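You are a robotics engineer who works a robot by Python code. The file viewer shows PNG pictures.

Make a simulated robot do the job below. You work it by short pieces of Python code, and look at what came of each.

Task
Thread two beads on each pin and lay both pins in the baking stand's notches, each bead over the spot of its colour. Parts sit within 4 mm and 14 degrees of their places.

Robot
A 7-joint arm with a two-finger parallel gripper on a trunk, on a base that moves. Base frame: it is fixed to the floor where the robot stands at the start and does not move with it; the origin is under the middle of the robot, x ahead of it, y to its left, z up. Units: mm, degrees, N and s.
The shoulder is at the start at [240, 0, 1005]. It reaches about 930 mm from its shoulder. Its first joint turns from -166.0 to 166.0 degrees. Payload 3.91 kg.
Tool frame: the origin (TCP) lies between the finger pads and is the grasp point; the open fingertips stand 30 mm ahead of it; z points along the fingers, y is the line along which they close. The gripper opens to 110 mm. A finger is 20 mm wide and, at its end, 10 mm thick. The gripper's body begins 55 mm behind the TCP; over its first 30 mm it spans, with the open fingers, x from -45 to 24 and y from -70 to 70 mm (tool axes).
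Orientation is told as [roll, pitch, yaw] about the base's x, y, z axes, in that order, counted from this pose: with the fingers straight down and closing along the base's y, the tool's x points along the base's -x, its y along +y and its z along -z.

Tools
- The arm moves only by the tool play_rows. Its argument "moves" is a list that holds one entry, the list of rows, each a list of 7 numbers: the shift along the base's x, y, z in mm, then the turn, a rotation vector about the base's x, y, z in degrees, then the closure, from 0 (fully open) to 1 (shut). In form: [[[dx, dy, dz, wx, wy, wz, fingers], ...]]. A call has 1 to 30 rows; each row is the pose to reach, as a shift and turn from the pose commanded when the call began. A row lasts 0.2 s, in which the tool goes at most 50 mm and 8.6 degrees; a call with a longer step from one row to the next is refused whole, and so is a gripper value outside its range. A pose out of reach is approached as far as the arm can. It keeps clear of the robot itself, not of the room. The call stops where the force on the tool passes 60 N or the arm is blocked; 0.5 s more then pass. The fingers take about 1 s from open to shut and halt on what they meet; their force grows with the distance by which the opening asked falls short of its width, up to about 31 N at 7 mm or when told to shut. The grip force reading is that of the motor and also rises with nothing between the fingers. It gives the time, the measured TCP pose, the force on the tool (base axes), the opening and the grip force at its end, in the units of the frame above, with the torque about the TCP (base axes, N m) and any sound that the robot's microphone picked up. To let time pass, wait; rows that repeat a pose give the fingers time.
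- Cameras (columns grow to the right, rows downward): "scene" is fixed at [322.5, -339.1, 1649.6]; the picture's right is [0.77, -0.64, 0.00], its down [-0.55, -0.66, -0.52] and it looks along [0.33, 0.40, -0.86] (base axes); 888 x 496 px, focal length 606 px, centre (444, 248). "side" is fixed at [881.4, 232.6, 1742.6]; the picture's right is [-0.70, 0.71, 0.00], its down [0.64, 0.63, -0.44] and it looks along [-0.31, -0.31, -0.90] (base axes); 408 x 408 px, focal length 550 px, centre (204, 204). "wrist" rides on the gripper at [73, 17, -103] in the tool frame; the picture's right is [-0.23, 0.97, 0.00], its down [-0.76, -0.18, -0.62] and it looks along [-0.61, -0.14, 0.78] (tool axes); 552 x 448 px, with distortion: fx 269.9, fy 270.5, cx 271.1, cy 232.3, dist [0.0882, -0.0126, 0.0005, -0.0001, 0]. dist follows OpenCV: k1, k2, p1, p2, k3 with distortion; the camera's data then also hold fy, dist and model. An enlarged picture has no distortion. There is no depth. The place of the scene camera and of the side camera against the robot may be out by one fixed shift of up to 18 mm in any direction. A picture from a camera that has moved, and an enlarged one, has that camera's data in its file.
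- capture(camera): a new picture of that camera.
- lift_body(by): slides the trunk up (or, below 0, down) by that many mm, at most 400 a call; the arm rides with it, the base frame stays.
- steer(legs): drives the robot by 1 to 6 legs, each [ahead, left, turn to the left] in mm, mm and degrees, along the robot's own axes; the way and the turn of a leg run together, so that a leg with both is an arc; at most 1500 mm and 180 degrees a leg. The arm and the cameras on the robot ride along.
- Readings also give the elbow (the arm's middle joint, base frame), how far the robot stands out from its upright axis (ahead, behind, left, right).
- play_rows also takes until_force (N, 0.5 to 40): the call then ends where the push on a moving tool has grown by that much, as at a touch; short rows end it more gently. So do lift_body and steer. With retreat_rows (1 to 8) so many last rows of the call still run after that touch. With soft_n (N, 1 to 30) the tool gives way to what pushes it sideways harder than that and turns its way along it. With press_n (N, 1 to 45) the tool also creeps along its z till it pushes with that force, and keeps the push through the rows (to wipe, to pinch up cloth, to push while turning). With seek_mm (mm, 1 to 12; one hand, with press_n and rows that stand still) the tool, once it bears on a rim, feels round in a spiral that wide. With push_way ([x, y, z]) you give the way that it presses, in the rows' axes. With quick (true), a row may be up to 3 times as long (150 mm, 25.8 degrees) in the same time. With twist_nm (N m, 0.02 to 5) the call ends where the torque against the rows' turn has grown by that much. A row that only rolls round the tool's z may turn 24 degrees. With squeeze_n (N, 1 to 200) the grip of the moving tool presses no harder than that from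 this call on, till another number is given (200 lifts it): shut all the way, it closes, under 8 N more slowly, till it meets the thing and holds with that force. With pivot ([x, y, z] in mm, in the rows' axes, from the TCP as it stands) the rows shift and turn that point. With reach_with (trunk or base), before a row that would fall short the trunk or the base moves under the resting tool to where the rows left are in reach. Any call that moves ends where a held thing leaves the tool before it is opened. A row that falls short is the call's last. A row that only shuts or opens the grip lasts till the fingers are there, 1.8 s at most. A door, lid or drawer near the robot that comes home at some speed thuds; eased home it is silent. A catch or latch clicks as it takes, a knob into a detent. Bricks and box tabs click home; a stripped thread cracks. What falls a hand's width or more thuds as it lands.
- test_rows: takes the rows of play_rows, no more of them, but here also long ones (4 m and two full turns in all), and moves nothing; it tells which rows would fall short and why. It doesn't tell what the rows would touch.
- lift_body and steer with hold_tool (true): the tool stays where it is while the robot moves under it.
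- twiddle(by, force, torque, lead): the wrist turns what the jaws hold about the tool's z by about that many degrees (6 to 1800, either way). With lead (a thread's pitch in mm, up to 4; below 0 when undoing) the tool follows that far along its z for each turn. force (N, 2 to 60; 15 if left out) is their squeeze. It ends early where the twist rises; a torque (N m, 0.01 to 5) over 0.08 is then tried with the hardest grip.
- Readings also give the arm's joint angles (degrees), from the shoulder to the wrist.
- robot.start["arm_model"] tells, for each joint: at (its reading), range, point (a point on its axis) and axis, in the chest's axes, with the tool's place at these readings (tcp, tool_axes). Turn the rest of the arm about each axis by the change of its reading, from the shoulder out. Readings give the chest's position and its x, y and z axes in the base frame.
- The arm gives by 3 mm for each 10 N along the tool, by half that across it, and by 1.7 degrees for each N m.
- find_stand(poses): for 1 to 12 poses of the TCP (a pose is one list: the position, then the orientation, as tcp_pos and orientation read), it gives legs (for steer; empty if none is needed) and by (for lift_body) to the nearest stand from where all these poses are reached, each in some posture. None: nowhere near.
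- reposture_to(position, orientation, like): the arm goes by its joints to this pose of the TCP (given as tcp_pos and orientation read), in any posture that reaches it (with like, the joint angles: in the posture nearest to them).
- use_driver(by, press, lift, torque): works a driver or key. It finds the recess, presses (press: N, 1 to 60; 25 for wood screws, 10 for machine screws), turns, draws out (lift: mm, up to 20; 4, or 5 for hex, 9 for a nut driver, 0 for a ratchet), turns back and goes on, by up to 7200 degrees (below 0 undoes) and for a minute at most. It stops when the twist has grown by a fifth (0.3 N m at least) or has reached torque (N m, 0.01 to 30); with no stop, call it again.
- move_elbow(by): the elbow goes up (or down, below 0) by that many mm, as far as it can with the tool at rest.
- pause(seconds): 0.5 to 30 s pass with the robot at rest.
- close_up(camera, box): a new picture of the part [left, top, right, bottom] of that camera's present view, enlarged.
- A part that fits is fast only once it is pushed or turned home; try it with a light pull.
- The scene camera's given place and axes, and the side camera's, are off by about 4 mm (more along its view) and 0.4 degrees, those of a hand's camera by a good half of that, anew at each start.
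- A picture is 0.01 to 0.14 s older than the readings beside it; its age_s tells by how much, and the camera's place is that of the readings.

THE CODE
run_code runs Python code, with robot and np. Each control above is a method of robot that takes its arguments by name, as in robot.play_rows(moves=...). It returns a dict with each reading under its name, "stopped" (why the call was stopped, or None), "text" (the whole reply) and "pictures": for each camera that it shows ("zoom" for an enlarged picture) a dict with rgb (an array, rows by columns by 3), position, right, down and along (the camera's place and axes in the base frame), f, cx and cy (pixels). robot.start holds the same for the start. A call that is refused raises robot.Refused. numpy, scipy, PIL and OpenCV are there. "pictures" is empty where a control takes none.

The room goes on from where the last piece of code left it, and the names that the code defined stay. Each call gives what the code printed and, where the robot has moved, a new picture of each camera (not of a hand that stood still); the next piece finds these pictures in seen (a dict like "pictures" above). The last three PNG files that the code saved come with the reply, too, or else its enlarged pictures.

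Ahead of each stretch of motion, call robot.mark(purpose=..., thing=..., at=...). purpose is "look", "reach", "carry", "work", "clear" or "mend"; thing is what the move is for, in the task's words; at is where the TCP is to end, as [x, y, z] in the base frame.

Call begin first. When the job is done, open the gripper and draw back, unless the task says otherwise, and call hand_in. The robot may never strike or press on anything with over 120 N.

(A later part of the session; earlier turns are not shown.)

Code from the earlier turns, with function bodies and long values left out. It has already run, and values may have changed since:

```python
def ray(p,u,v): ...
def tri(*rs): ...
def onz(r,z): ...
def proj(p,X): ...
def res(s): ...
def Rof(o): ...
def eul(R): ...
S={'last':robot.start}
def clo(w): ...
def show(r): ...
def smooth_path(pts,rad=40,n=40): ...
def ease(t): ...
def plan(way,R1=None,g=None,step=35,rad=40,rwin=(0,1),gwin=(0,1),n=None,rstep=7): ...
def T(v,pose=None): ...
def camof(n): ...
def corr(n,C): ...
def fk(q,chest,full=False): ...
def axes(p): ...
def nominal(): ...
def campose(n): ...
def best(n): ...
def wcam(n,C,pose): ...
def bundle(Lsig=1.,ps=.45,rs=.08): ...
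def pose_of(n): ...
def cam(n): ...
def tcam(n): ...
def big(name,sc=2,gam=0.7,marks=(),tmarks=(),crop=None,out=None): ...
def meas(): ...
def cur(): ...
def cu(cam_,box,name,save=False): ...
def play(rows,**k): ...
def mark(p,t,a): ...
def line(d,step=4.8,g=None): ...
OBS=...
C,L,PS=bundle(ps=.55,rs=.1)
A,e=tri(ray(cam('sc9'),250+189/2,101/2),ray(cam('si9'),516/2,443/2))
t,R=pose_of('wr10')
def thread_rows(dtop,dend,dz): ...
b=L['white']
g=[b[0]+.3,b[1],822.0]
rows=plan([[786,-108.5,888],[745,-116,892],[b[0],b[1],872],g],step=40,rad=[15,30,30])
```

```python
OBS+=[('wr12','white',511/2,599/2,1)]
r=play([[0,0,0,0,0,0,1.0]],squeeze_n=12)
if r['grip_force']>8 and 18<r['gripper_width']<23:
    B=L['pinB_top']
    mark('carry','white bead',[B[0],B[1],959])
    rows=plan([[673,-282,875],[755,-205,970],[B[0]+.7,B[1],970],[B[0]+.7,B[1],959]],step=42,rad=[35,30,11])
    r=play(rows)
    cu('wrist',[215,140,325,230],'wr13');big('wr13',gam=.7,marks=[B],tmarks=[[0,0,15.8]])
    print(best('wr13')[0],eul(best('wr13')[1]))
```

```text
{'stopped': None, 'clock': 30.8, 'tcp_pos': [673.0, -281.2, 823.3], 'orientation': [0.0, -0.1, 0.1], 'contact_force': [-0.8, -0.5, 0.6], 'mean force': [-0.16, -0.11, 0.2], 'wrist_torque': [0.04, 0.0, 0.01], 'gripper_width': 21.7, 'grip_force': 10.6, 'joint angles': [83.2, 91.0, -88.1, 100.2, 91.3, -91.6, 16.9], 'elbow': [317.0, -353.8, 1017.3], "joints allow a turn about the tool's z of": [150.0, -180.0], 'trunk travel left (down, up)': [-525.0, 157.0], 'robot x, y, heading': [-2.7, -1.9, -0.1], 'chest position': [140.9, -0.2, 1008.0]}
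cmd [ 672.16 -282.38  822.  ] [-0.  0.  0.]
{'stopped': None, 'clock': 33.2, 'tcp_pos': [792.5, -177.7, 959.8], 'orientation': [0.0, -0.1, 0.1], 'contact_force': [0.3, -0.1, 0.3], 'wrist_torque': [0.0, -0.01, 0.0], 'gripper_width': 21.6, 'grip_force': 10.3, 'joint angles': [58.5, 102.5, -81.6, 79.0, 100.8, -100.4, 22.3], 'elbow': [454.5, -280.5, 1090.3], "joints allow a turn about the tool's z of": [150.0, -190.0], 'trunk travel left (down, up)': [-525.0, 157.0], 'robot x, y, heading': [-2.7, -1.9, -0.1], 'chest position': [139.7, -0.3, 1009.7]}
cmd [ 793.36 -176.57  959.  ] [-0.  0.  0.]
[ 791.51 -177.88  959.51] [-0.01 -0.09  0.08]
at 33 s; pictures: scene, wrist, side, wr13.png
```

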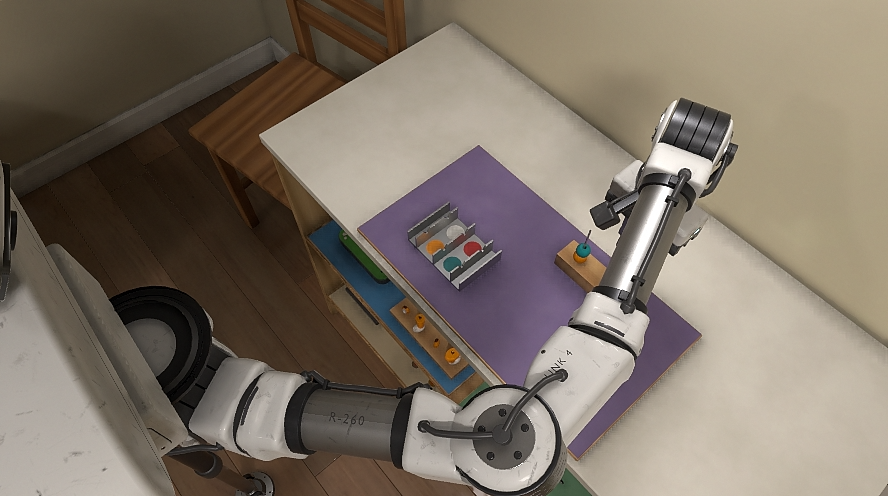

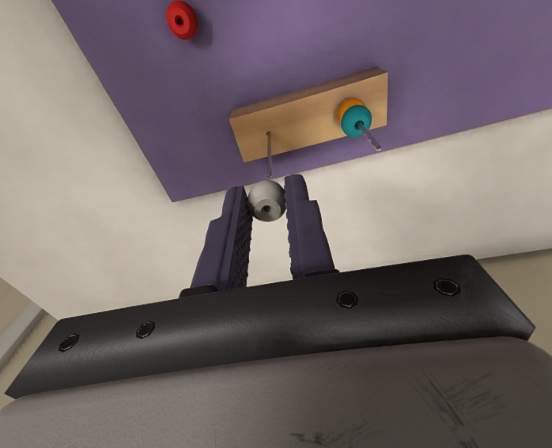

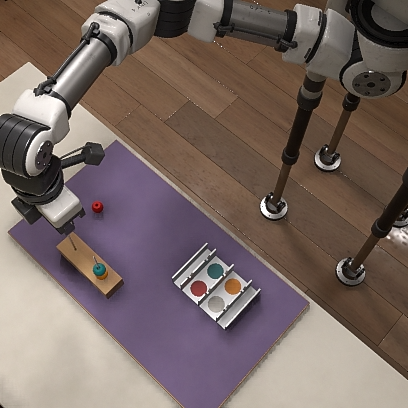

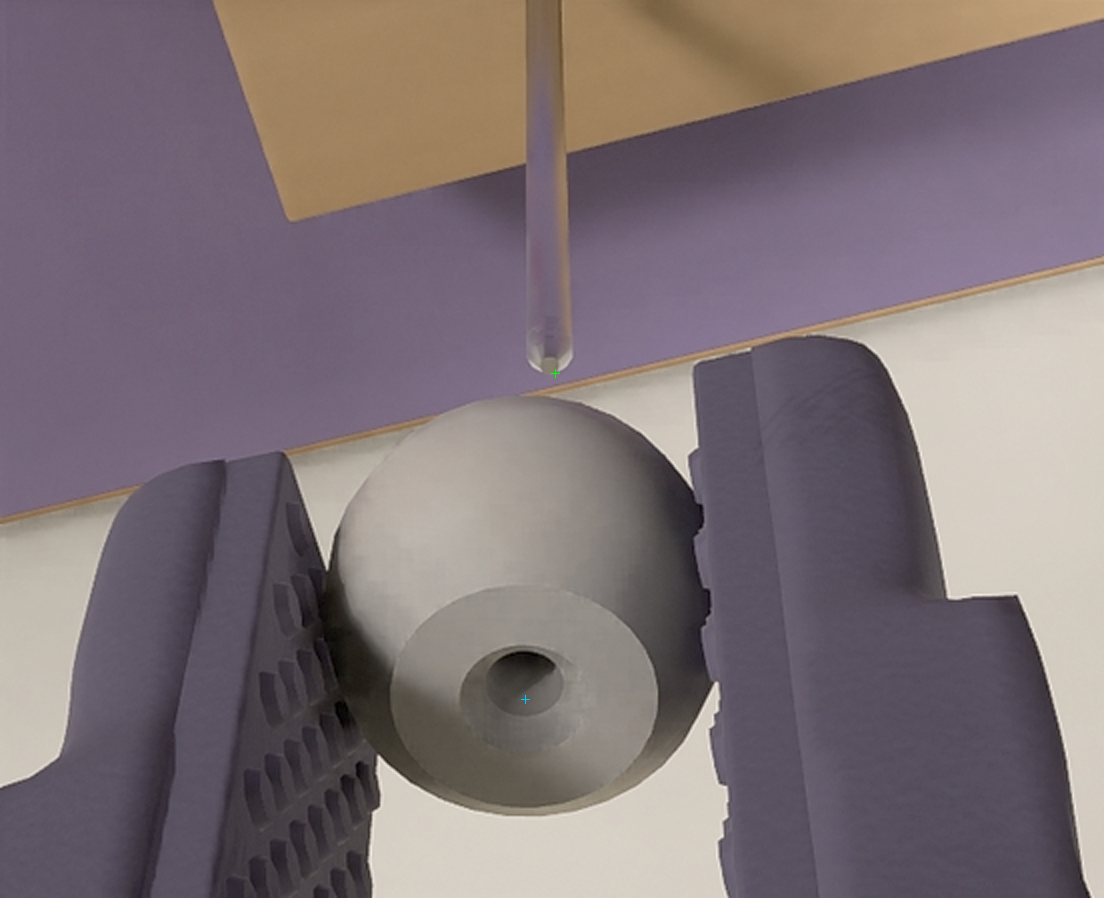

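```python
OBS+=[('wr13','pinB_top',550/2,365/2,2),('wr13','blk4',290/2,222/2,2)]
q=onz(ray(tcam('wr13'),550/2,365/2),54.2);print(q)
dt=np.array([-q[0],q[1]])
mark('work','white bead onto pin',[794.4,-178.5,854.2])
r=play(thread_rows(dt,dt+[1.8,-1.9],105.3),until_force=6)
cu('wrist',[215,150,325,240],'wr14');big('wr14',gam=.7,tmarks=[[0,0,15.8]])
```

```text
[-0.43  1.12 54.2 ]
{'stopped': None, 'clock': 38.0, 'tcp_pos': [795.0, -177.0, 854.4], 'orientation': [0.0, -0.1, 0.1], 'contact_force': [0.7, -0.2, -0.3], 'wrist_torque': [-0.01, 0.0, 0.01], 'gripper_width': 21.6, 'grip_force': 9.9, 'joint angles': [59.6, 94.8, -88.0, 83.3, 94.5, -92.4, 23.8], 'elbow': [451.7, -290.9, 1039.3], "joints allow a turn about the tool's z of": [150.0, -190.0], 'trunk travel left (down, up)': [-525.0, 157.0], 'robot x, y, heading': [-2.7, -1.9, -0.1], 'chest position': [139.7, -0.3, 1010.1]}
cmd [ 795.59 -177.35  853.7 ] [-0.  0.  0.]
at 38 s; pictures: scene, wrist, side, wr14.png
```

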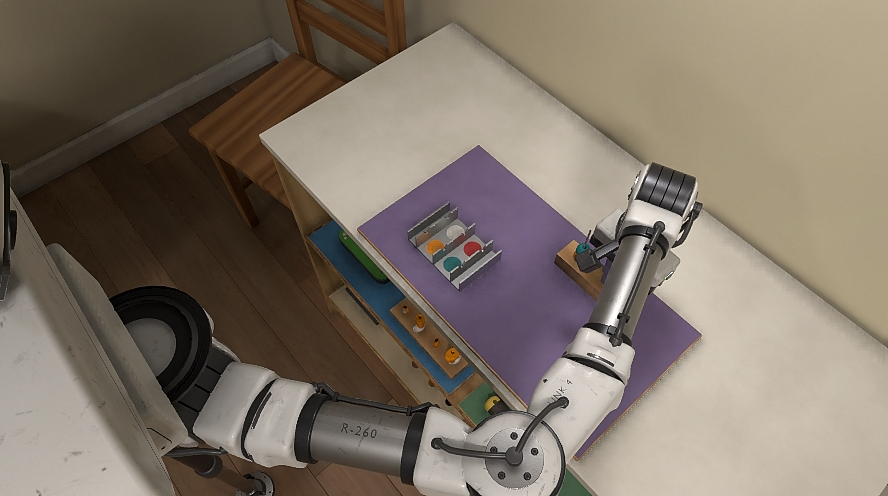

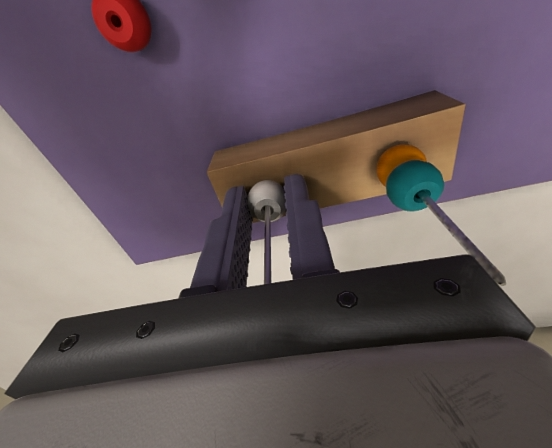

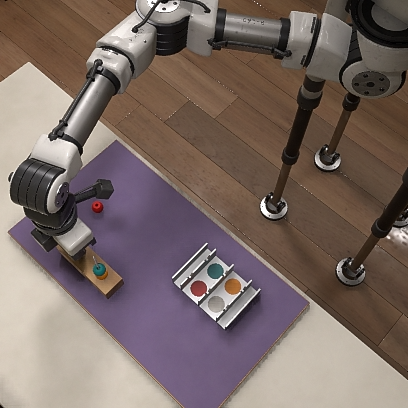

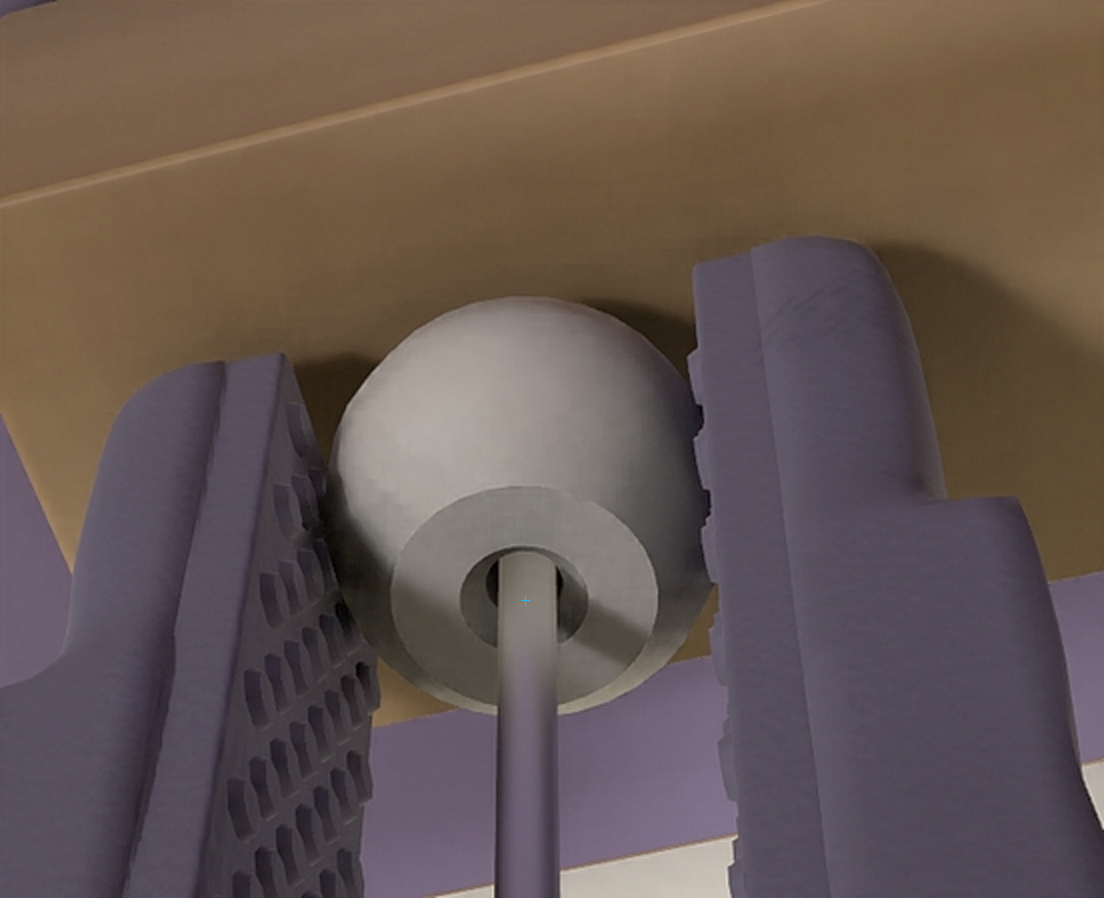

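```python
mark('clear','white bead',S['cp'])
r=play([[0,0,0,0,0,0,clo(38)]])
b=L['red'];g=[b[0]+.3,b[1]-.4,822.0]
mark('reach','red bead',g)
rows=plan([[790,-177.5,878],[752,-184,882],[b[0],b[1],868],g],step=34,rad=[18,20,28])
r=play(rows)
cu('wrist',[215,150,325,240],'wr15');big('wr15',gam=.7,marks=[b],tmarks=[[0,0,15.5]])
print(best('wr15')[0])
cu('scene',[560,222,650,300],'sc15');cu('side',[52,220,120,288],'si15')
big('sc15',sc=2,marks=[L['pinA_top'],L['pinB_top']],crop=[200,0,650,350]);big('si15',marks=[L['pinA_top'],L['pinB_top']])
```

```text
{'stopped': None, 'clock': 38.8, 'tcp_pos': [795.5, -177.3, 854.4], 'orientation': [0.0, -0.1, 0.1], 'contact_force': [0.3, 0.0, -0.7], 'mean force': [-0.27, -0.17, 0.02], 'wrist_torque': [0.0, 0.01, 0.03], 'gripper_width': 38.0, 'grip_force': 0.0, 'joint angles': [59.6, 94.8, -88.0, 83.2, 94.5, -92.4, 23.7], 'elbow': [450.5, -288.6, 1042.7], "joints allow a turn about the tool's z of": [150.0, -190.0], 'trunk travel left (down, up)': [-525.0, 157.0], 'robot x, y, heading': [-2.7, -1.9, -0.1], 'chest position': [139.7, -0.3, 1010.1]}
cmd [ 795.59 -177.35  853.7 ] [-0.  0.  0.]
{'stopped': None, 'clock': 40.8, 'tcp_pos': [707.4, -224.2, 823.0], 'orientation': [0.0, -0.1, 0.1], 'contact_force': [-0.4, -0.1, -0.3], 'wrist_torque': [0.02, 0.01, 0.04], 'gripper_width': 38.0, 'grip_force': 0.0, 'joint angles': [75.6, 92.6, -89.3, 99.6, 92.7, -90.2, 23.9], 'elbow': [364.5, -339.1, 1024.5], "joints allow a turn about the tool's z of": [150.0, -190.0], 'trunk travel left (down, up)': [-525.0, 157.0], 'robot x, y, heading': [-2.7, -1.9, -0.1], 'chest position': [139.8, 0.9, 1007.2]}
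cmd [ 708.3  -224.58  822.  ] [-0.  0.  0.]
[ 706.8  -225.16  823.27]
at 41 s; pictures: scene, wrist, side, wr15.png, sc15.png, si15.png
```

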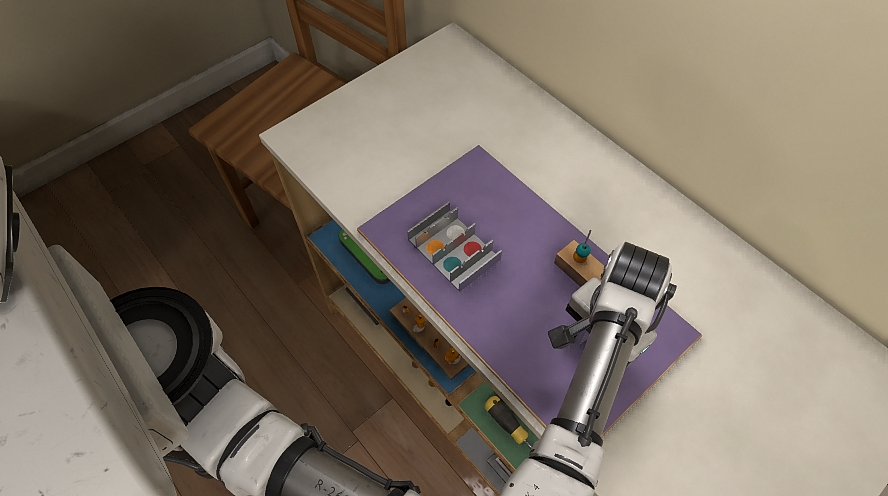

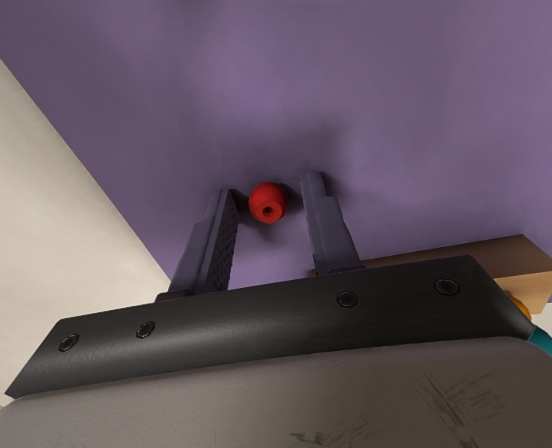

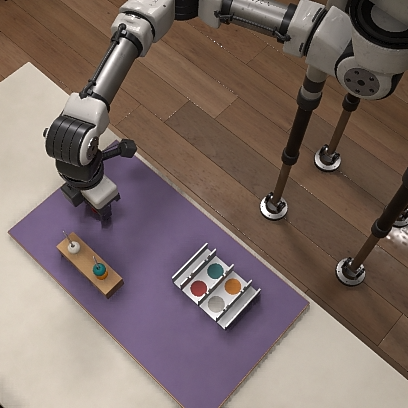

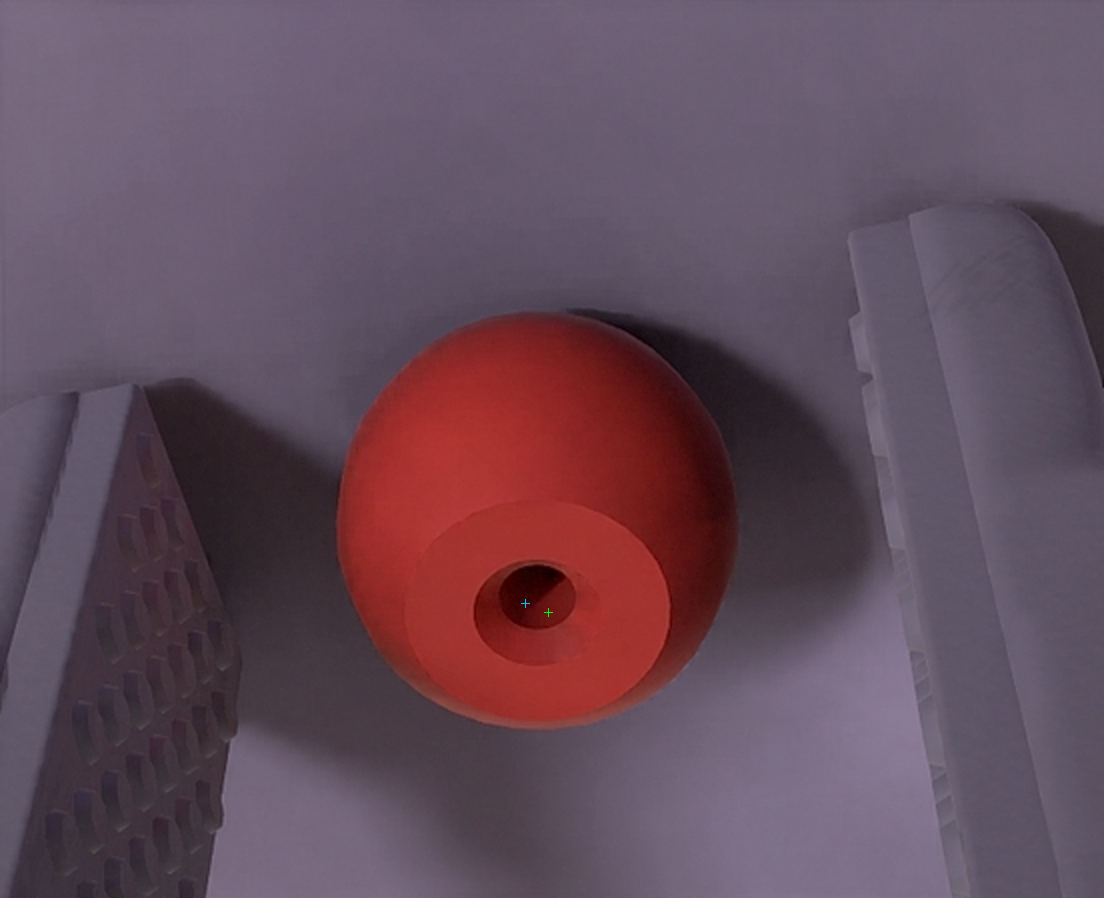

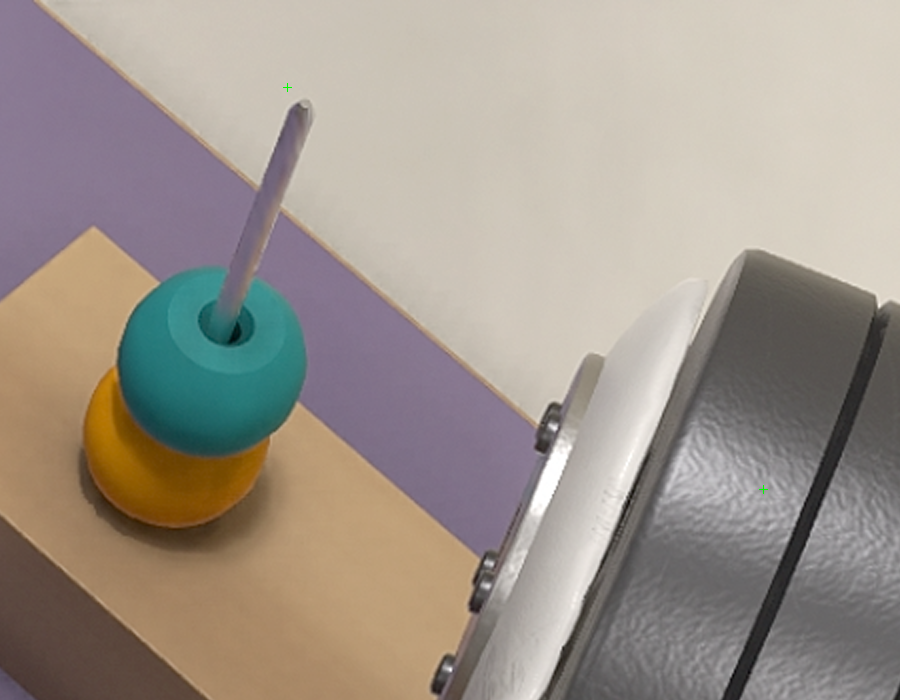

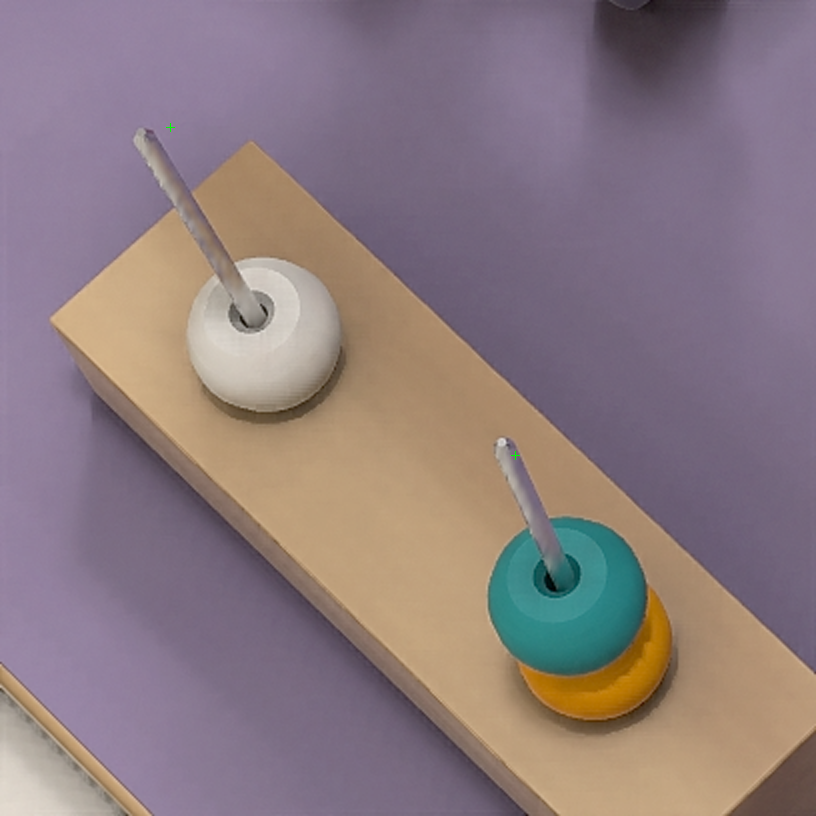

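```python
OBS+=[('wr15','red',537/2,612/2,1)]
B=onz(ray(cam('si15'),143/2,133/2),905.3);print(B)
A=tri(ray(cam('sc15'),200+303/2,104/2),ray(cam('si15'),502/2,442/2))[0];print(A)
r=play([[0,0,0,0,0,0,1.0]],squeeze_n=12)
if r['grip_force']>8 and 18<r['gripper_width']<23:
    mark('carry','red bead',[B[0],B[1],959])
    rows=plan([[709,-224,885],[765,-195,970],[B[0]+.8,B[1]+.8,970],[B[0]+.8,B[1]+.8,959]],step=42,rad=[35,30,11])
    r=play(rows)
    cu('wrist',[215,140,325,230],'wr16');big('wr16',gam=.7,marks=[B],tmarks=[[0,0,15.8]])
    print(best('wr16')[0],eul(best('wr16')[1]))
```

```text
[ 795.81 -178.64  905.3 ]
[ 790.55 -109.39  905.29]
{'stopped': None, 'clock': 42.5, 'tcp_pos': [707.7, -223.7, 822.8], 'orientation': [0.0, -0.1, 0.1], 'contact_force': [-0.1, 0.9, -0.5], 'mean force': [-0.04, -0.12, -0.12], 'wrist_torque': [-0.02, -0.02, -0.03], 'gripper_width': 20.8, 'grip_force': 11.6, 'joint angles': [75.5, 92.5, -89.3, 99.6, 92.6, -90.2, 24.0], 'elbow': [364.5, -339.1, 1024.5], "joints allow a turn about the tool's z of": [150.0, -190.0], 'trunk travel left (down, up)': [-525.0, 157.0], 'robot x, y, heading': [-2.7, -1.9, -0.1], 'chest position': [139.8, 0.9, 1007.3]}
cmd [ 708.3  -224.58  822.  ] [-0.  0.  0.]
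{'stopped': None, 'clock': 44.5, 'tcp_pos': [795.9, -179.5, 960.4], 'orientation': [0.0, -0.1, 0.1], 'contact_force': [0.1, 0.0, -1.1], 'wrist_torque': [-0.01, -0.01, -0.02], 'gripper_width': 20.7, 'grip_force': 11.7, 'joint angles': [57.8, 102.7, -82.0, 77.7, 100.9, -100.3, 21.7], 'elbow': [456.5, -278.0, 1095.5], "joints allow a turn about the tool's z of": [150.0, -190.0], 'trunk travel left (down, up)': [-525.0, 157.0], 'robot x, y, heading': [-2.7, -1.9, -0.1], 'chest position': [141.0, -0.5, 1009.9]}
cmd [ 796.61 -177.84  959.  ] [-0.  0.  0.]
[ 795.47 -179.22  960.77] [ 0.01 -0.15  0.1 ]
at 45 s; pictures: scene, wrist, side, wr16.png
```

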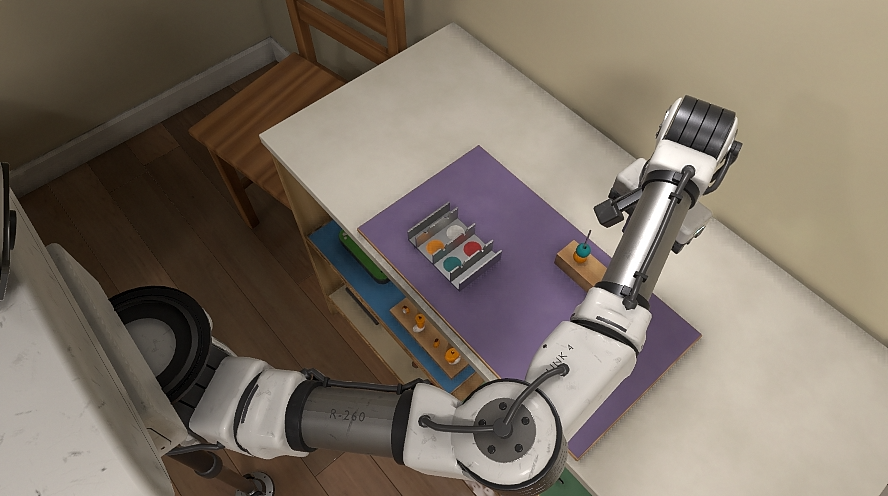

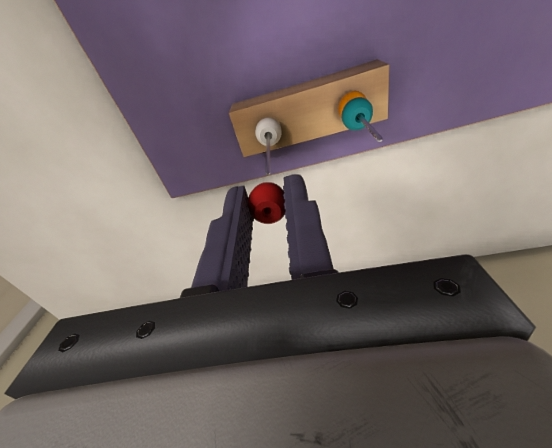

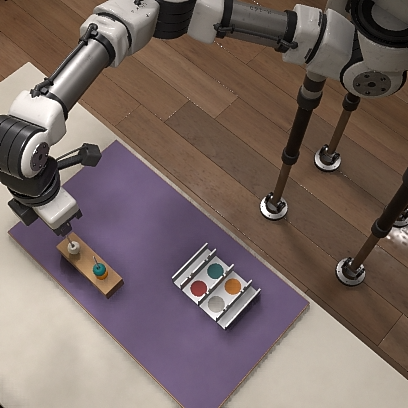

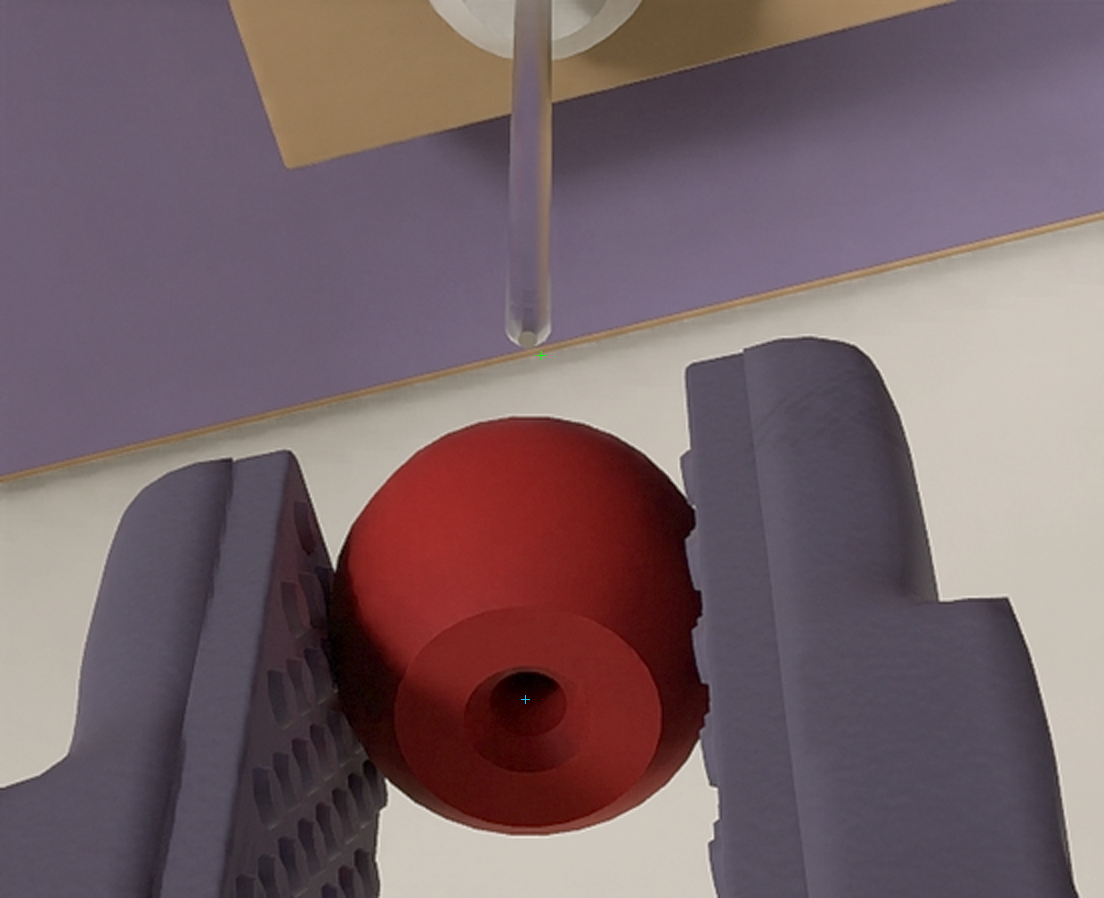

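```python
q=onz(ray(tcam('wr16'),528/2,339/2),55.2);h=onz(ray(tcam('wr16'),528/2,718/2),15.8);print(q,h)
dt=np.array([-(q[0]-h[0]),q[1]-h[1]])
mark('work','red bead onto pin',[793.5,-178.5,872])
r=play(thread_rows(dt,dt+[-1.1,0.1],88.6),until_force=6)
cu('wrist',[195,160,345,290],'wr17');big('wr17',gam=.7,tmarks=[[0,0,15.8]])
```

```text
[ 1.17  0.06 55.2 ] [-1.19 -0.13 15.8 ]
{'stopped': None, 'clock': 48.7, 'tcp_pos': [792.4, -177.2, 871.0], 'orientation': [0.0, -0.1, 0.1], 'contact_force': [-0.4, -0.4, -0.3], 'wrist_torque': [-0.05, 0.01, 0.0], 'gripper_width': 20.7, 'grip_force': 11.2, 'joint angles': [59.8, 95.4, -86.4, 83.6, 95.0, -94.1, 24.0], 'elbow': [452.3, -291.1, 1048.0], "joints allow a turn about the tool's z of": [150.0, -190.0], 'trunk travel left (down, up)': [-525.0, 157.0], 'robot x, y, heading': [-2.7, -1.9, -0.1], 'chest position': [140.4, -0.1, 1010.9]}
cmd [ 793.16 -177.56  870.4 ] [-0.  0.  0.]
at 49 s; pictures: scene, wrist, side, wr17.png
```

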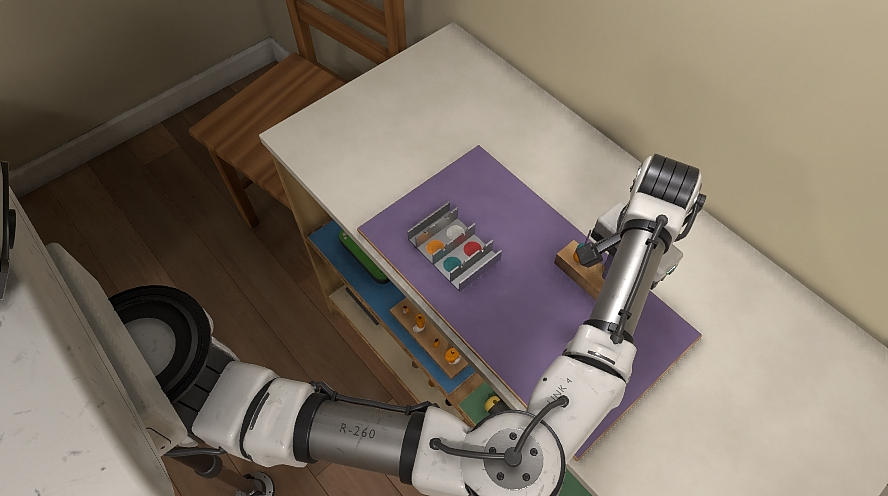

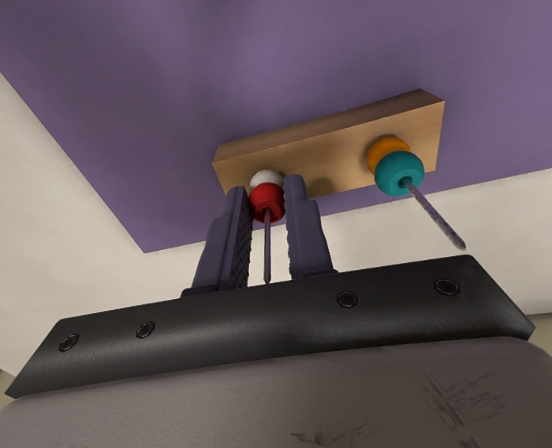

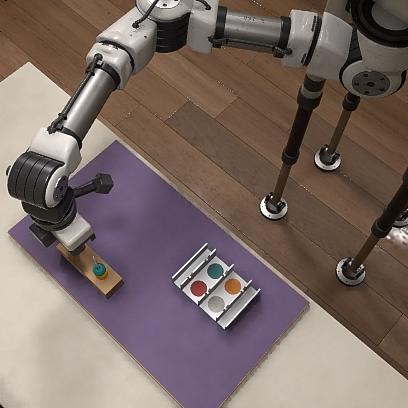

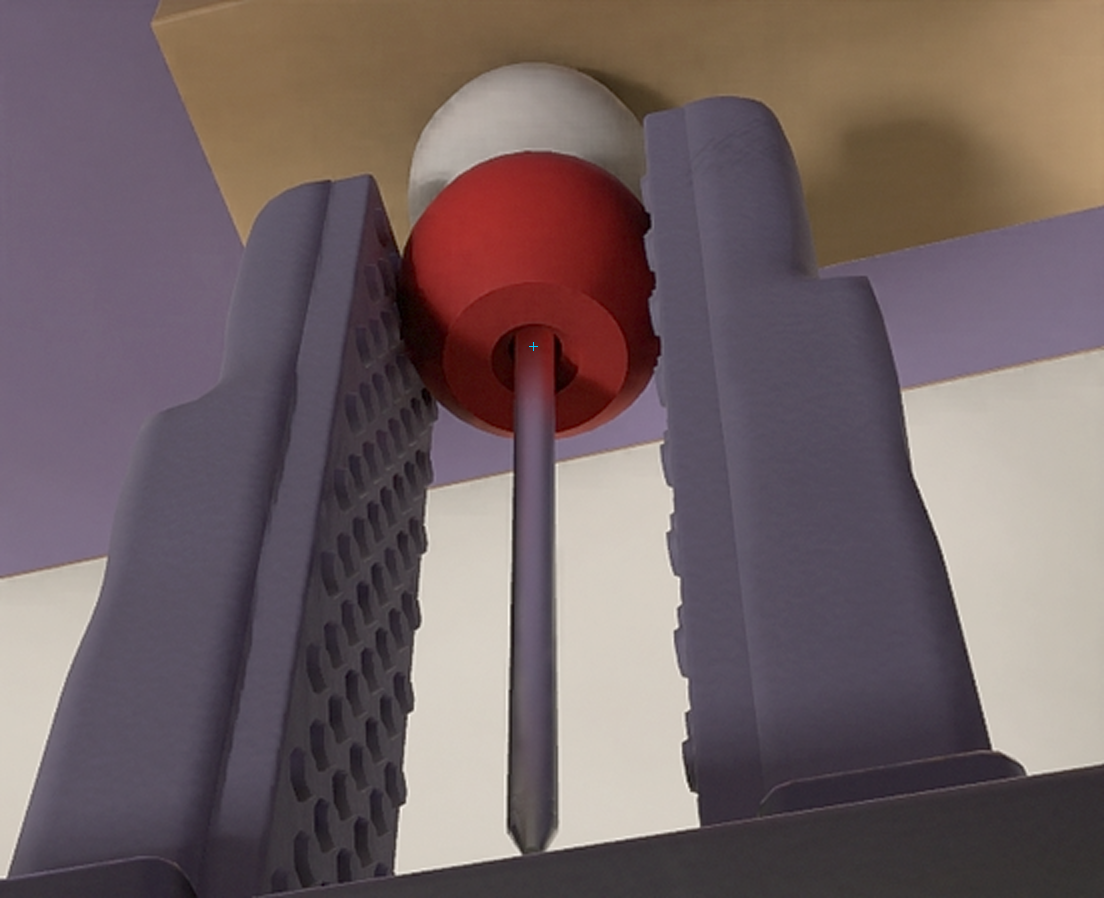

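```python
C,L,PS=bundle(ps=.55,rs=.1)
for k in sorted(L): print(k,L[k])
big('sc_stand2',sc=3,gam=.8,crop=[280,120,700,460]);big('si_stand2',sc=3,gam=.9);big('wr_stand',sc=3,gam=.7,crop=[20,90,430,380])
```

```text
cost 26.3159980102637 312 max 1.9016470178548557
{'sh': array([ 3.64, -2.18, -5.51]), 'sc': array([-1.56, -0.78, -1.34,  0.01,  0.03,  0.06]), 'si': array([ 1.88,  0.58,  0.84,  0.24, -0.07, -0.01]), 'wr': array([ 3.42,  2.29, -0.45, -0.1 ,  0.2 ,  0.03]), 'L': np.float64(30.091231356809896), 'hw': np.float64(9.694139615275528), 'dw': np.float64(0.6976777867153348)}
[ 518.9  418.2 1041.8] [ 518.41  418.89 1042.14] [-0.03  0.1  -0.11]
[ 662.5 -185.6  823.1] [ 663.16 -185.24  824.04] [ 0.17 -0.16  0.09]
[ 672.9 -281.4  823.4] [ 671.74 -281.69  822.86] [ 0.18 -0.22  0.04]
[ 707.4 -224.2  823. ] [ 706.81 -224.73  823.21] [ 0.03 -0.11  0.09]
[779.  117.7 886.1] [779.07 118.01 886.09] [ 0.08 -0.19  0.09]
[780.9 117.1 824.4] [780.75 116.45 823.62] [ 0.13 -0.13  0.07]
[ 789.6 -107.4  955.1] [ 787.61 -107.32  954.91] [-0.17  0.08  0.1 ]
[ 791.6 -106.1  956.8] [ 790.87 -106.23  956.68] [-0.19  0.12  0.08]
[ 792.5 -177.7  959.8] [ 791.84 -177.79  959.65] [-0.01 -0.11  0.09]
bc [842.87 186.71 788.31]
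blk1 [811.24 -78.02 818.96]
blk2 [771.72 -79.14 818.83]
blk2b [771.91 -79.21 789.17]
blk3 [ 775.31 -208.77  818.21]
blk4 [ 815.2  -207.73  818.35]
orange [780.08 117.53 807.17]
pinA_bot [ 792.39 -108.18  818.43]
pinA_top [ 790.55 -106.75  905.42]
pinB_bot [ 794.25 -178.54  818.47]
pinB_top [ 792.54 -176.68  905.25]
red [ 707.87 -224.31  807.16]
s_or [640.41  63.75 793.42]
s_red [685.69  22.88 792.99]
s_teal [641.6   21.77 792.87]
s_wh [684.48  65.04 793.45]
teal [ 662.84 -186.14  807.04]
w1a [616.76 104.46 817.04]
w1b [706.46 106.96 816.21]
w2a [617.43  84.24 823.34]
w2b [706.99  86.49 822.35]
w3a [618.41  42.19 823.3 ]
w3b [708.08  44.46 822.53]
w4a [619.51   0.12 823.39]
w4b [709.11   2.21 822.1 ]
w5a [619.96 -20.65 816.67]
w5b [709.71 -17.87 816.33]
white [ 671.72 -282.39  806.81]
at 49 s; pictures: sc_stand2.png, si_stand2.png, wr_stand.png
```

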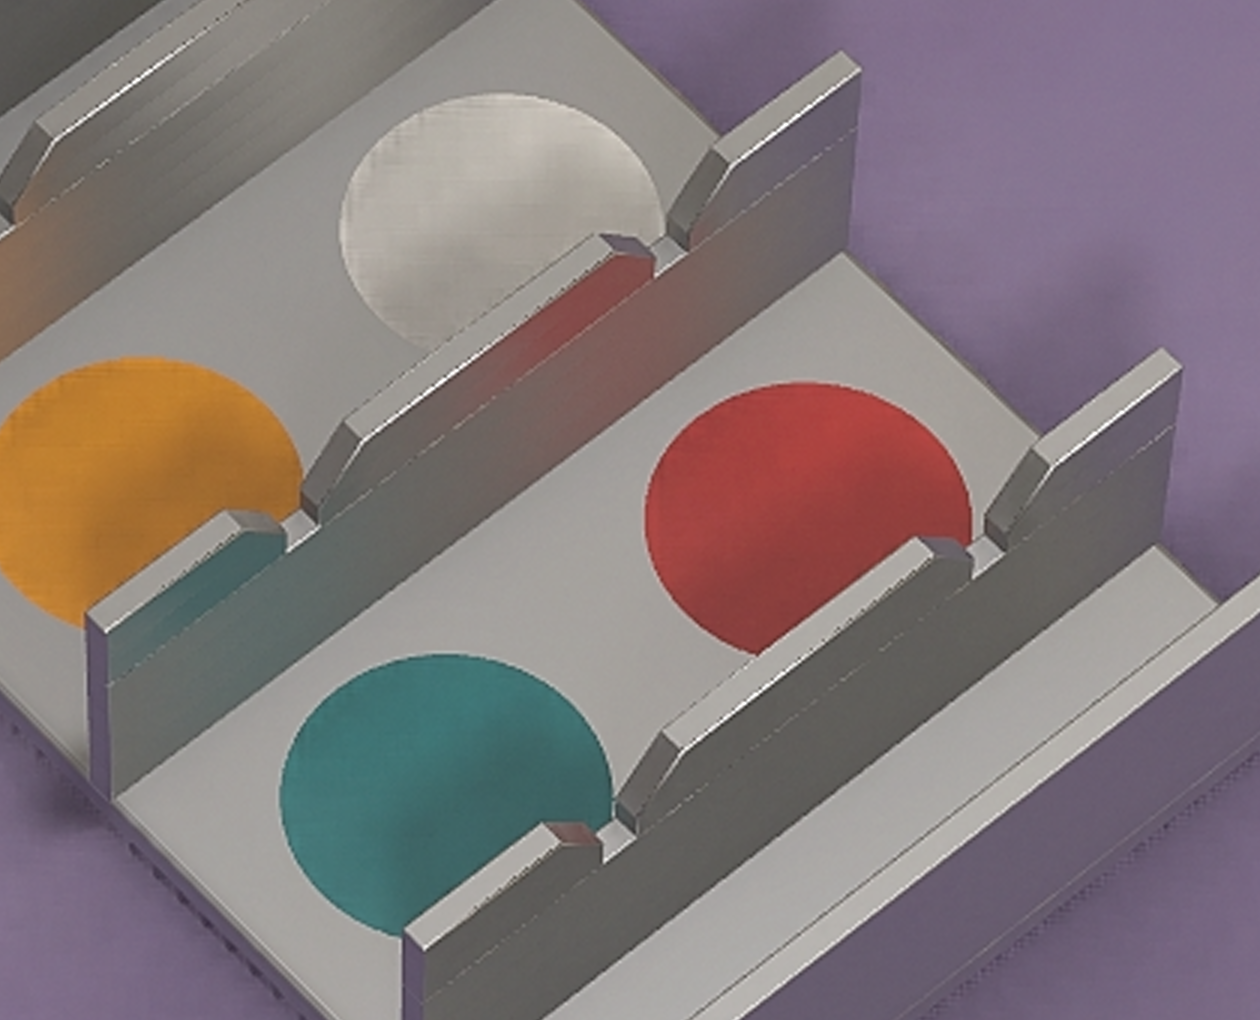

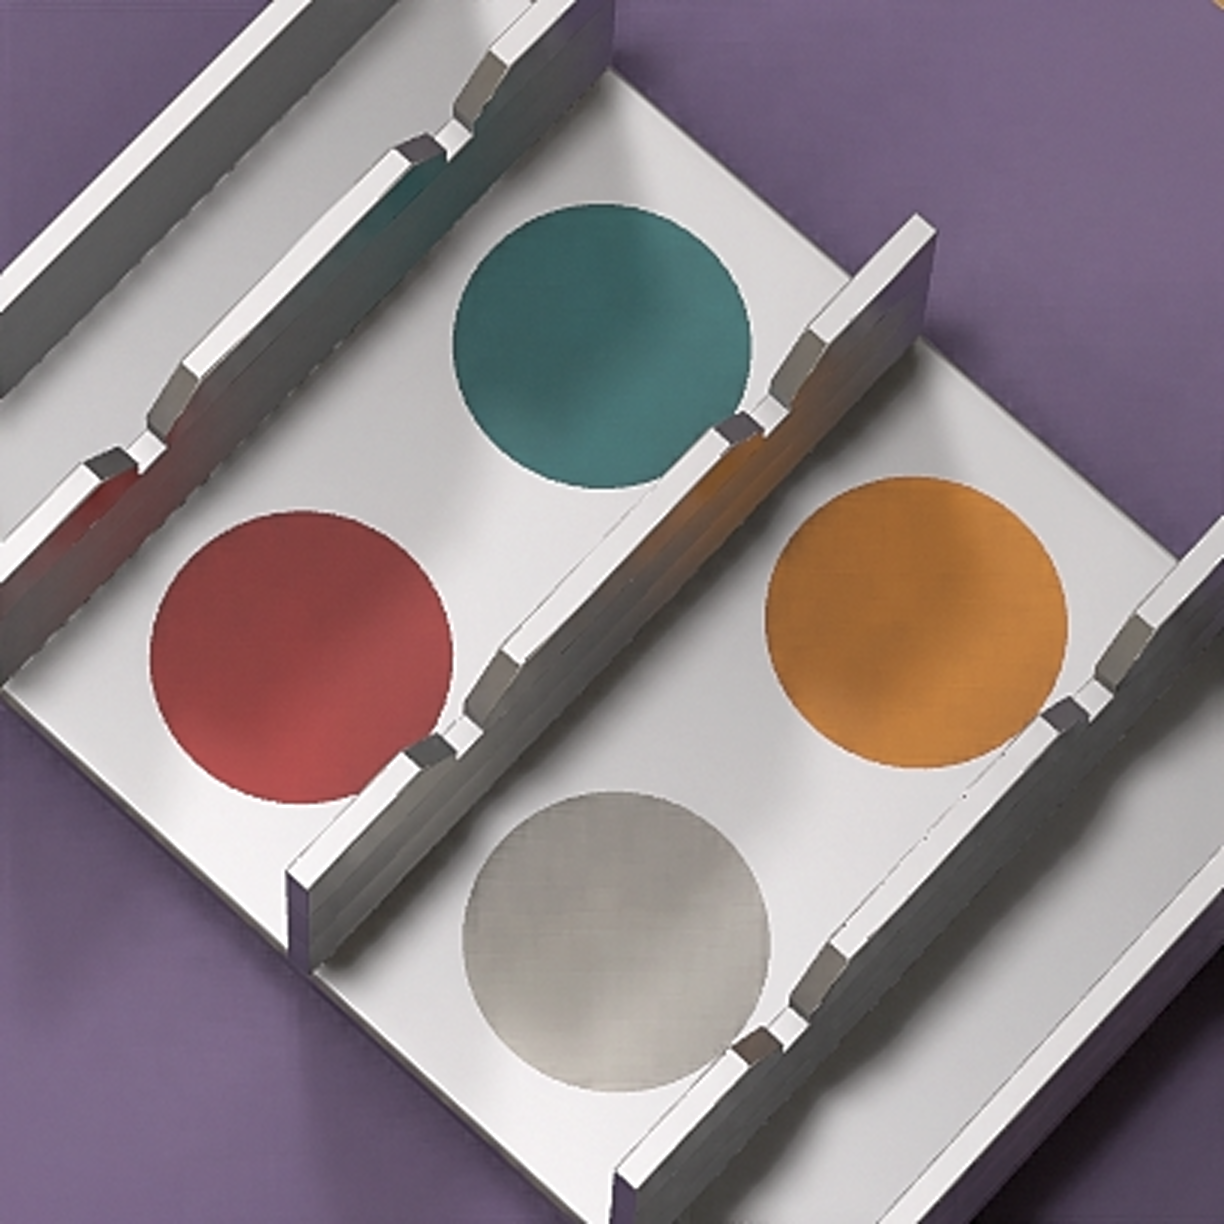

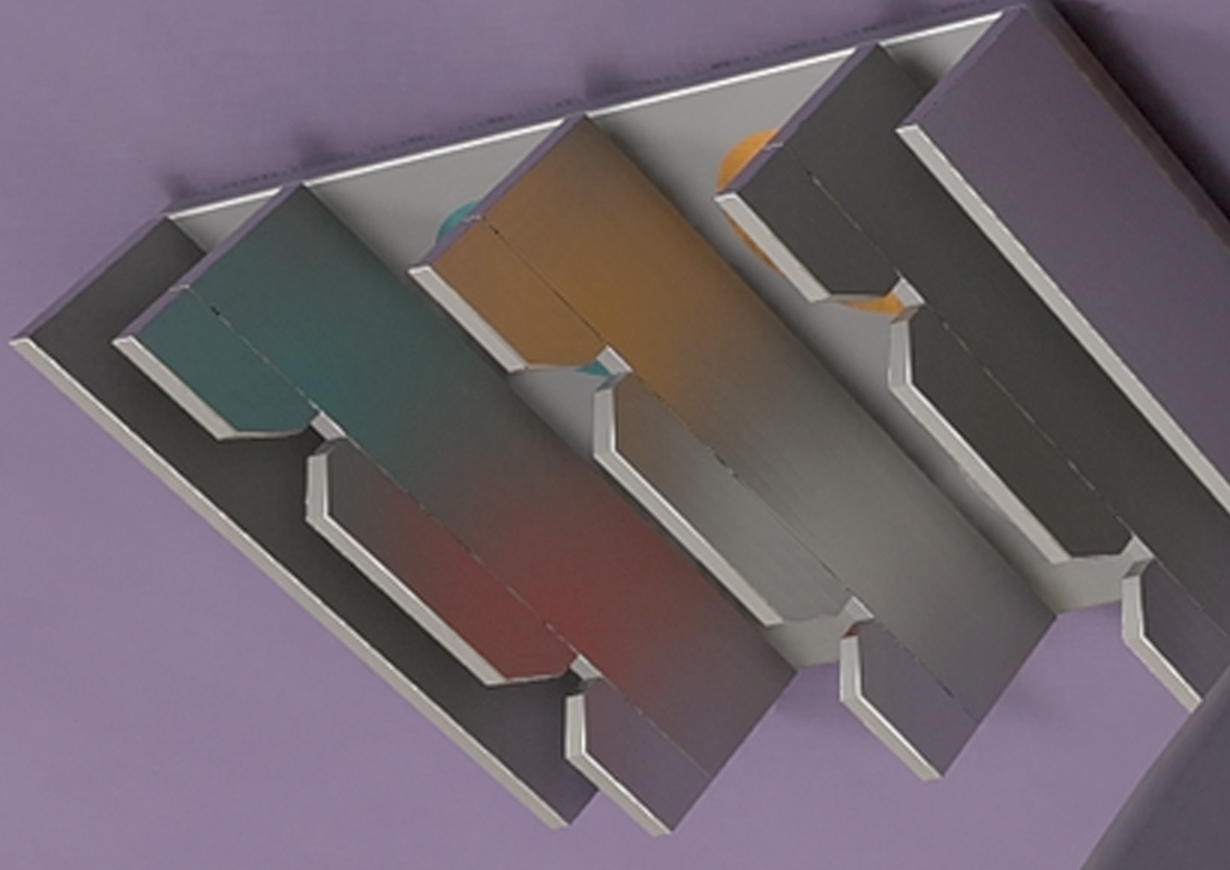

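```python
sc=lambda u,v:(280+u/3,120+v/3);si=lambda u,v:(u/3,v/3);wr=lambda u,v:(20+u/3,90+v/3)
N={'n3far':[('sc_stand2',*sc(664,254)),('si_stand2',*si(459,735)),('wr_stand',*wr(856,608))],
'n3near':[('sc_stand2',*sc(296,531)),('si_stand2',*si(768,412)),('wr_stand',*wr(611,360))],
'n4far':[('sc_stand2',*sc(982,555)),('si_stand2',*si(144,451)),('wr_stand',*wr(582,666))],
'n4near':[('sc_stand2',*sc(612,841)),('si_stand2',*si(451,137)),('wr_stand',*wr(326,425))],
'n2far':[('si_stand2',*si(787,1028)),('wr_stand',*wr(1135,551))],
'n2near':[('si_stand2',*si(1093,697)),('wr_stand',*wr(905,292))]}
for k,v in N.items():
    L[k],e=tri(*[ray(cam(a),u,w) for a,u,w in v]);print(k,L[k],e)
    OBS+=[(a,k,u,w,1.3) for a,u,w in v]
ang=np.radians(1.55);ex=np.array([np.cos(ang),np.sin(ang),0]);ey=np.array([-np.sin(ang),np.cos(ang),0]);ez=np.array([0,0,1.])
def onplane(r,p0,n): o,d=r;return o+d*((p0-o)@n)/(d@n)
for uv in[(613,250),(655,258),(654,277),(690,251),(691,235),(728,168),(861,68),(846,252)]:
    X=onplane(ray(cam('sc_stand2'),*sc(*uv)),L['n3far']-1.5*ey,ey)-L['n3far'];print(uv,round(X@ex,1),round(X[2],1))
print((onz(ray(cam('si_stand2'),*si(917,214)),823)-onz(ray(cam('si_stand2'),*si(937,232)),823))@ey)
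print([(k,round((L[k]-L['n3far'])@ey,1)) for k in sorted(L) if k[0] in 'wsn' and k!='white'])
```

```text
n3far [685.24  43.82 813.57] [0.11, 0.34, 0.31]
n3near [641.04  42.56 813.68] [0.2, 0.47, 0.46]
n4far [686.36   1.82 813.58] [0.22, 0.27, 0.16]
n4near [642.28   0.56 813.57] [0.14, 0.34, 0.33]
n2far [683.94  86.21 814.34] [0.28, 0.28]
n2near [639.78  84.91 813.99] [0.41, 0.41]
(613, 250) -7.7 10.5
(655, 258) -2.4 3.7
(654, 277) -2.4 0.5
(690, 251) 1.9 0.3
(691, 235) 2.0 3.0
(728, 168) 6.2 9.8
(861, 68) 22.3 10.0
(846, 252) 22.3 -20.9
-2.6559255225378897
[('n2far', np.float64(42.4)), ('n2near', np.float64(42.3)), ('n3far', np.float64(0.0)), ('n3near', np.float64(-0.1)), ('n4far', np.float64(-42.0)), ('n4near', np.float64(-42.1)), ('s_or', np.float64(21.1)), ('s_red', np.float64(-21.0)), ('s_teal', np.float64(-20.9)), ('s_wh', np.float64(21.2)), ('w1a', np.float64(62.5)), ('w1b', np.float64(62.5)), ('w2a', np.float64(42.2)), ('w2b', np.float64(42.1)), ('w3a', np.float64(0.2)), ('w3b', np.float64(0.0)), ('w4a', np.float64(-41.9)), ('w4b', np.float64(-42.2)), ('w5a', np.float64(-62.7)), ('w5b', np.float64(-62.3))]
at 49 s; pictures: none, as the robot has not moved
```

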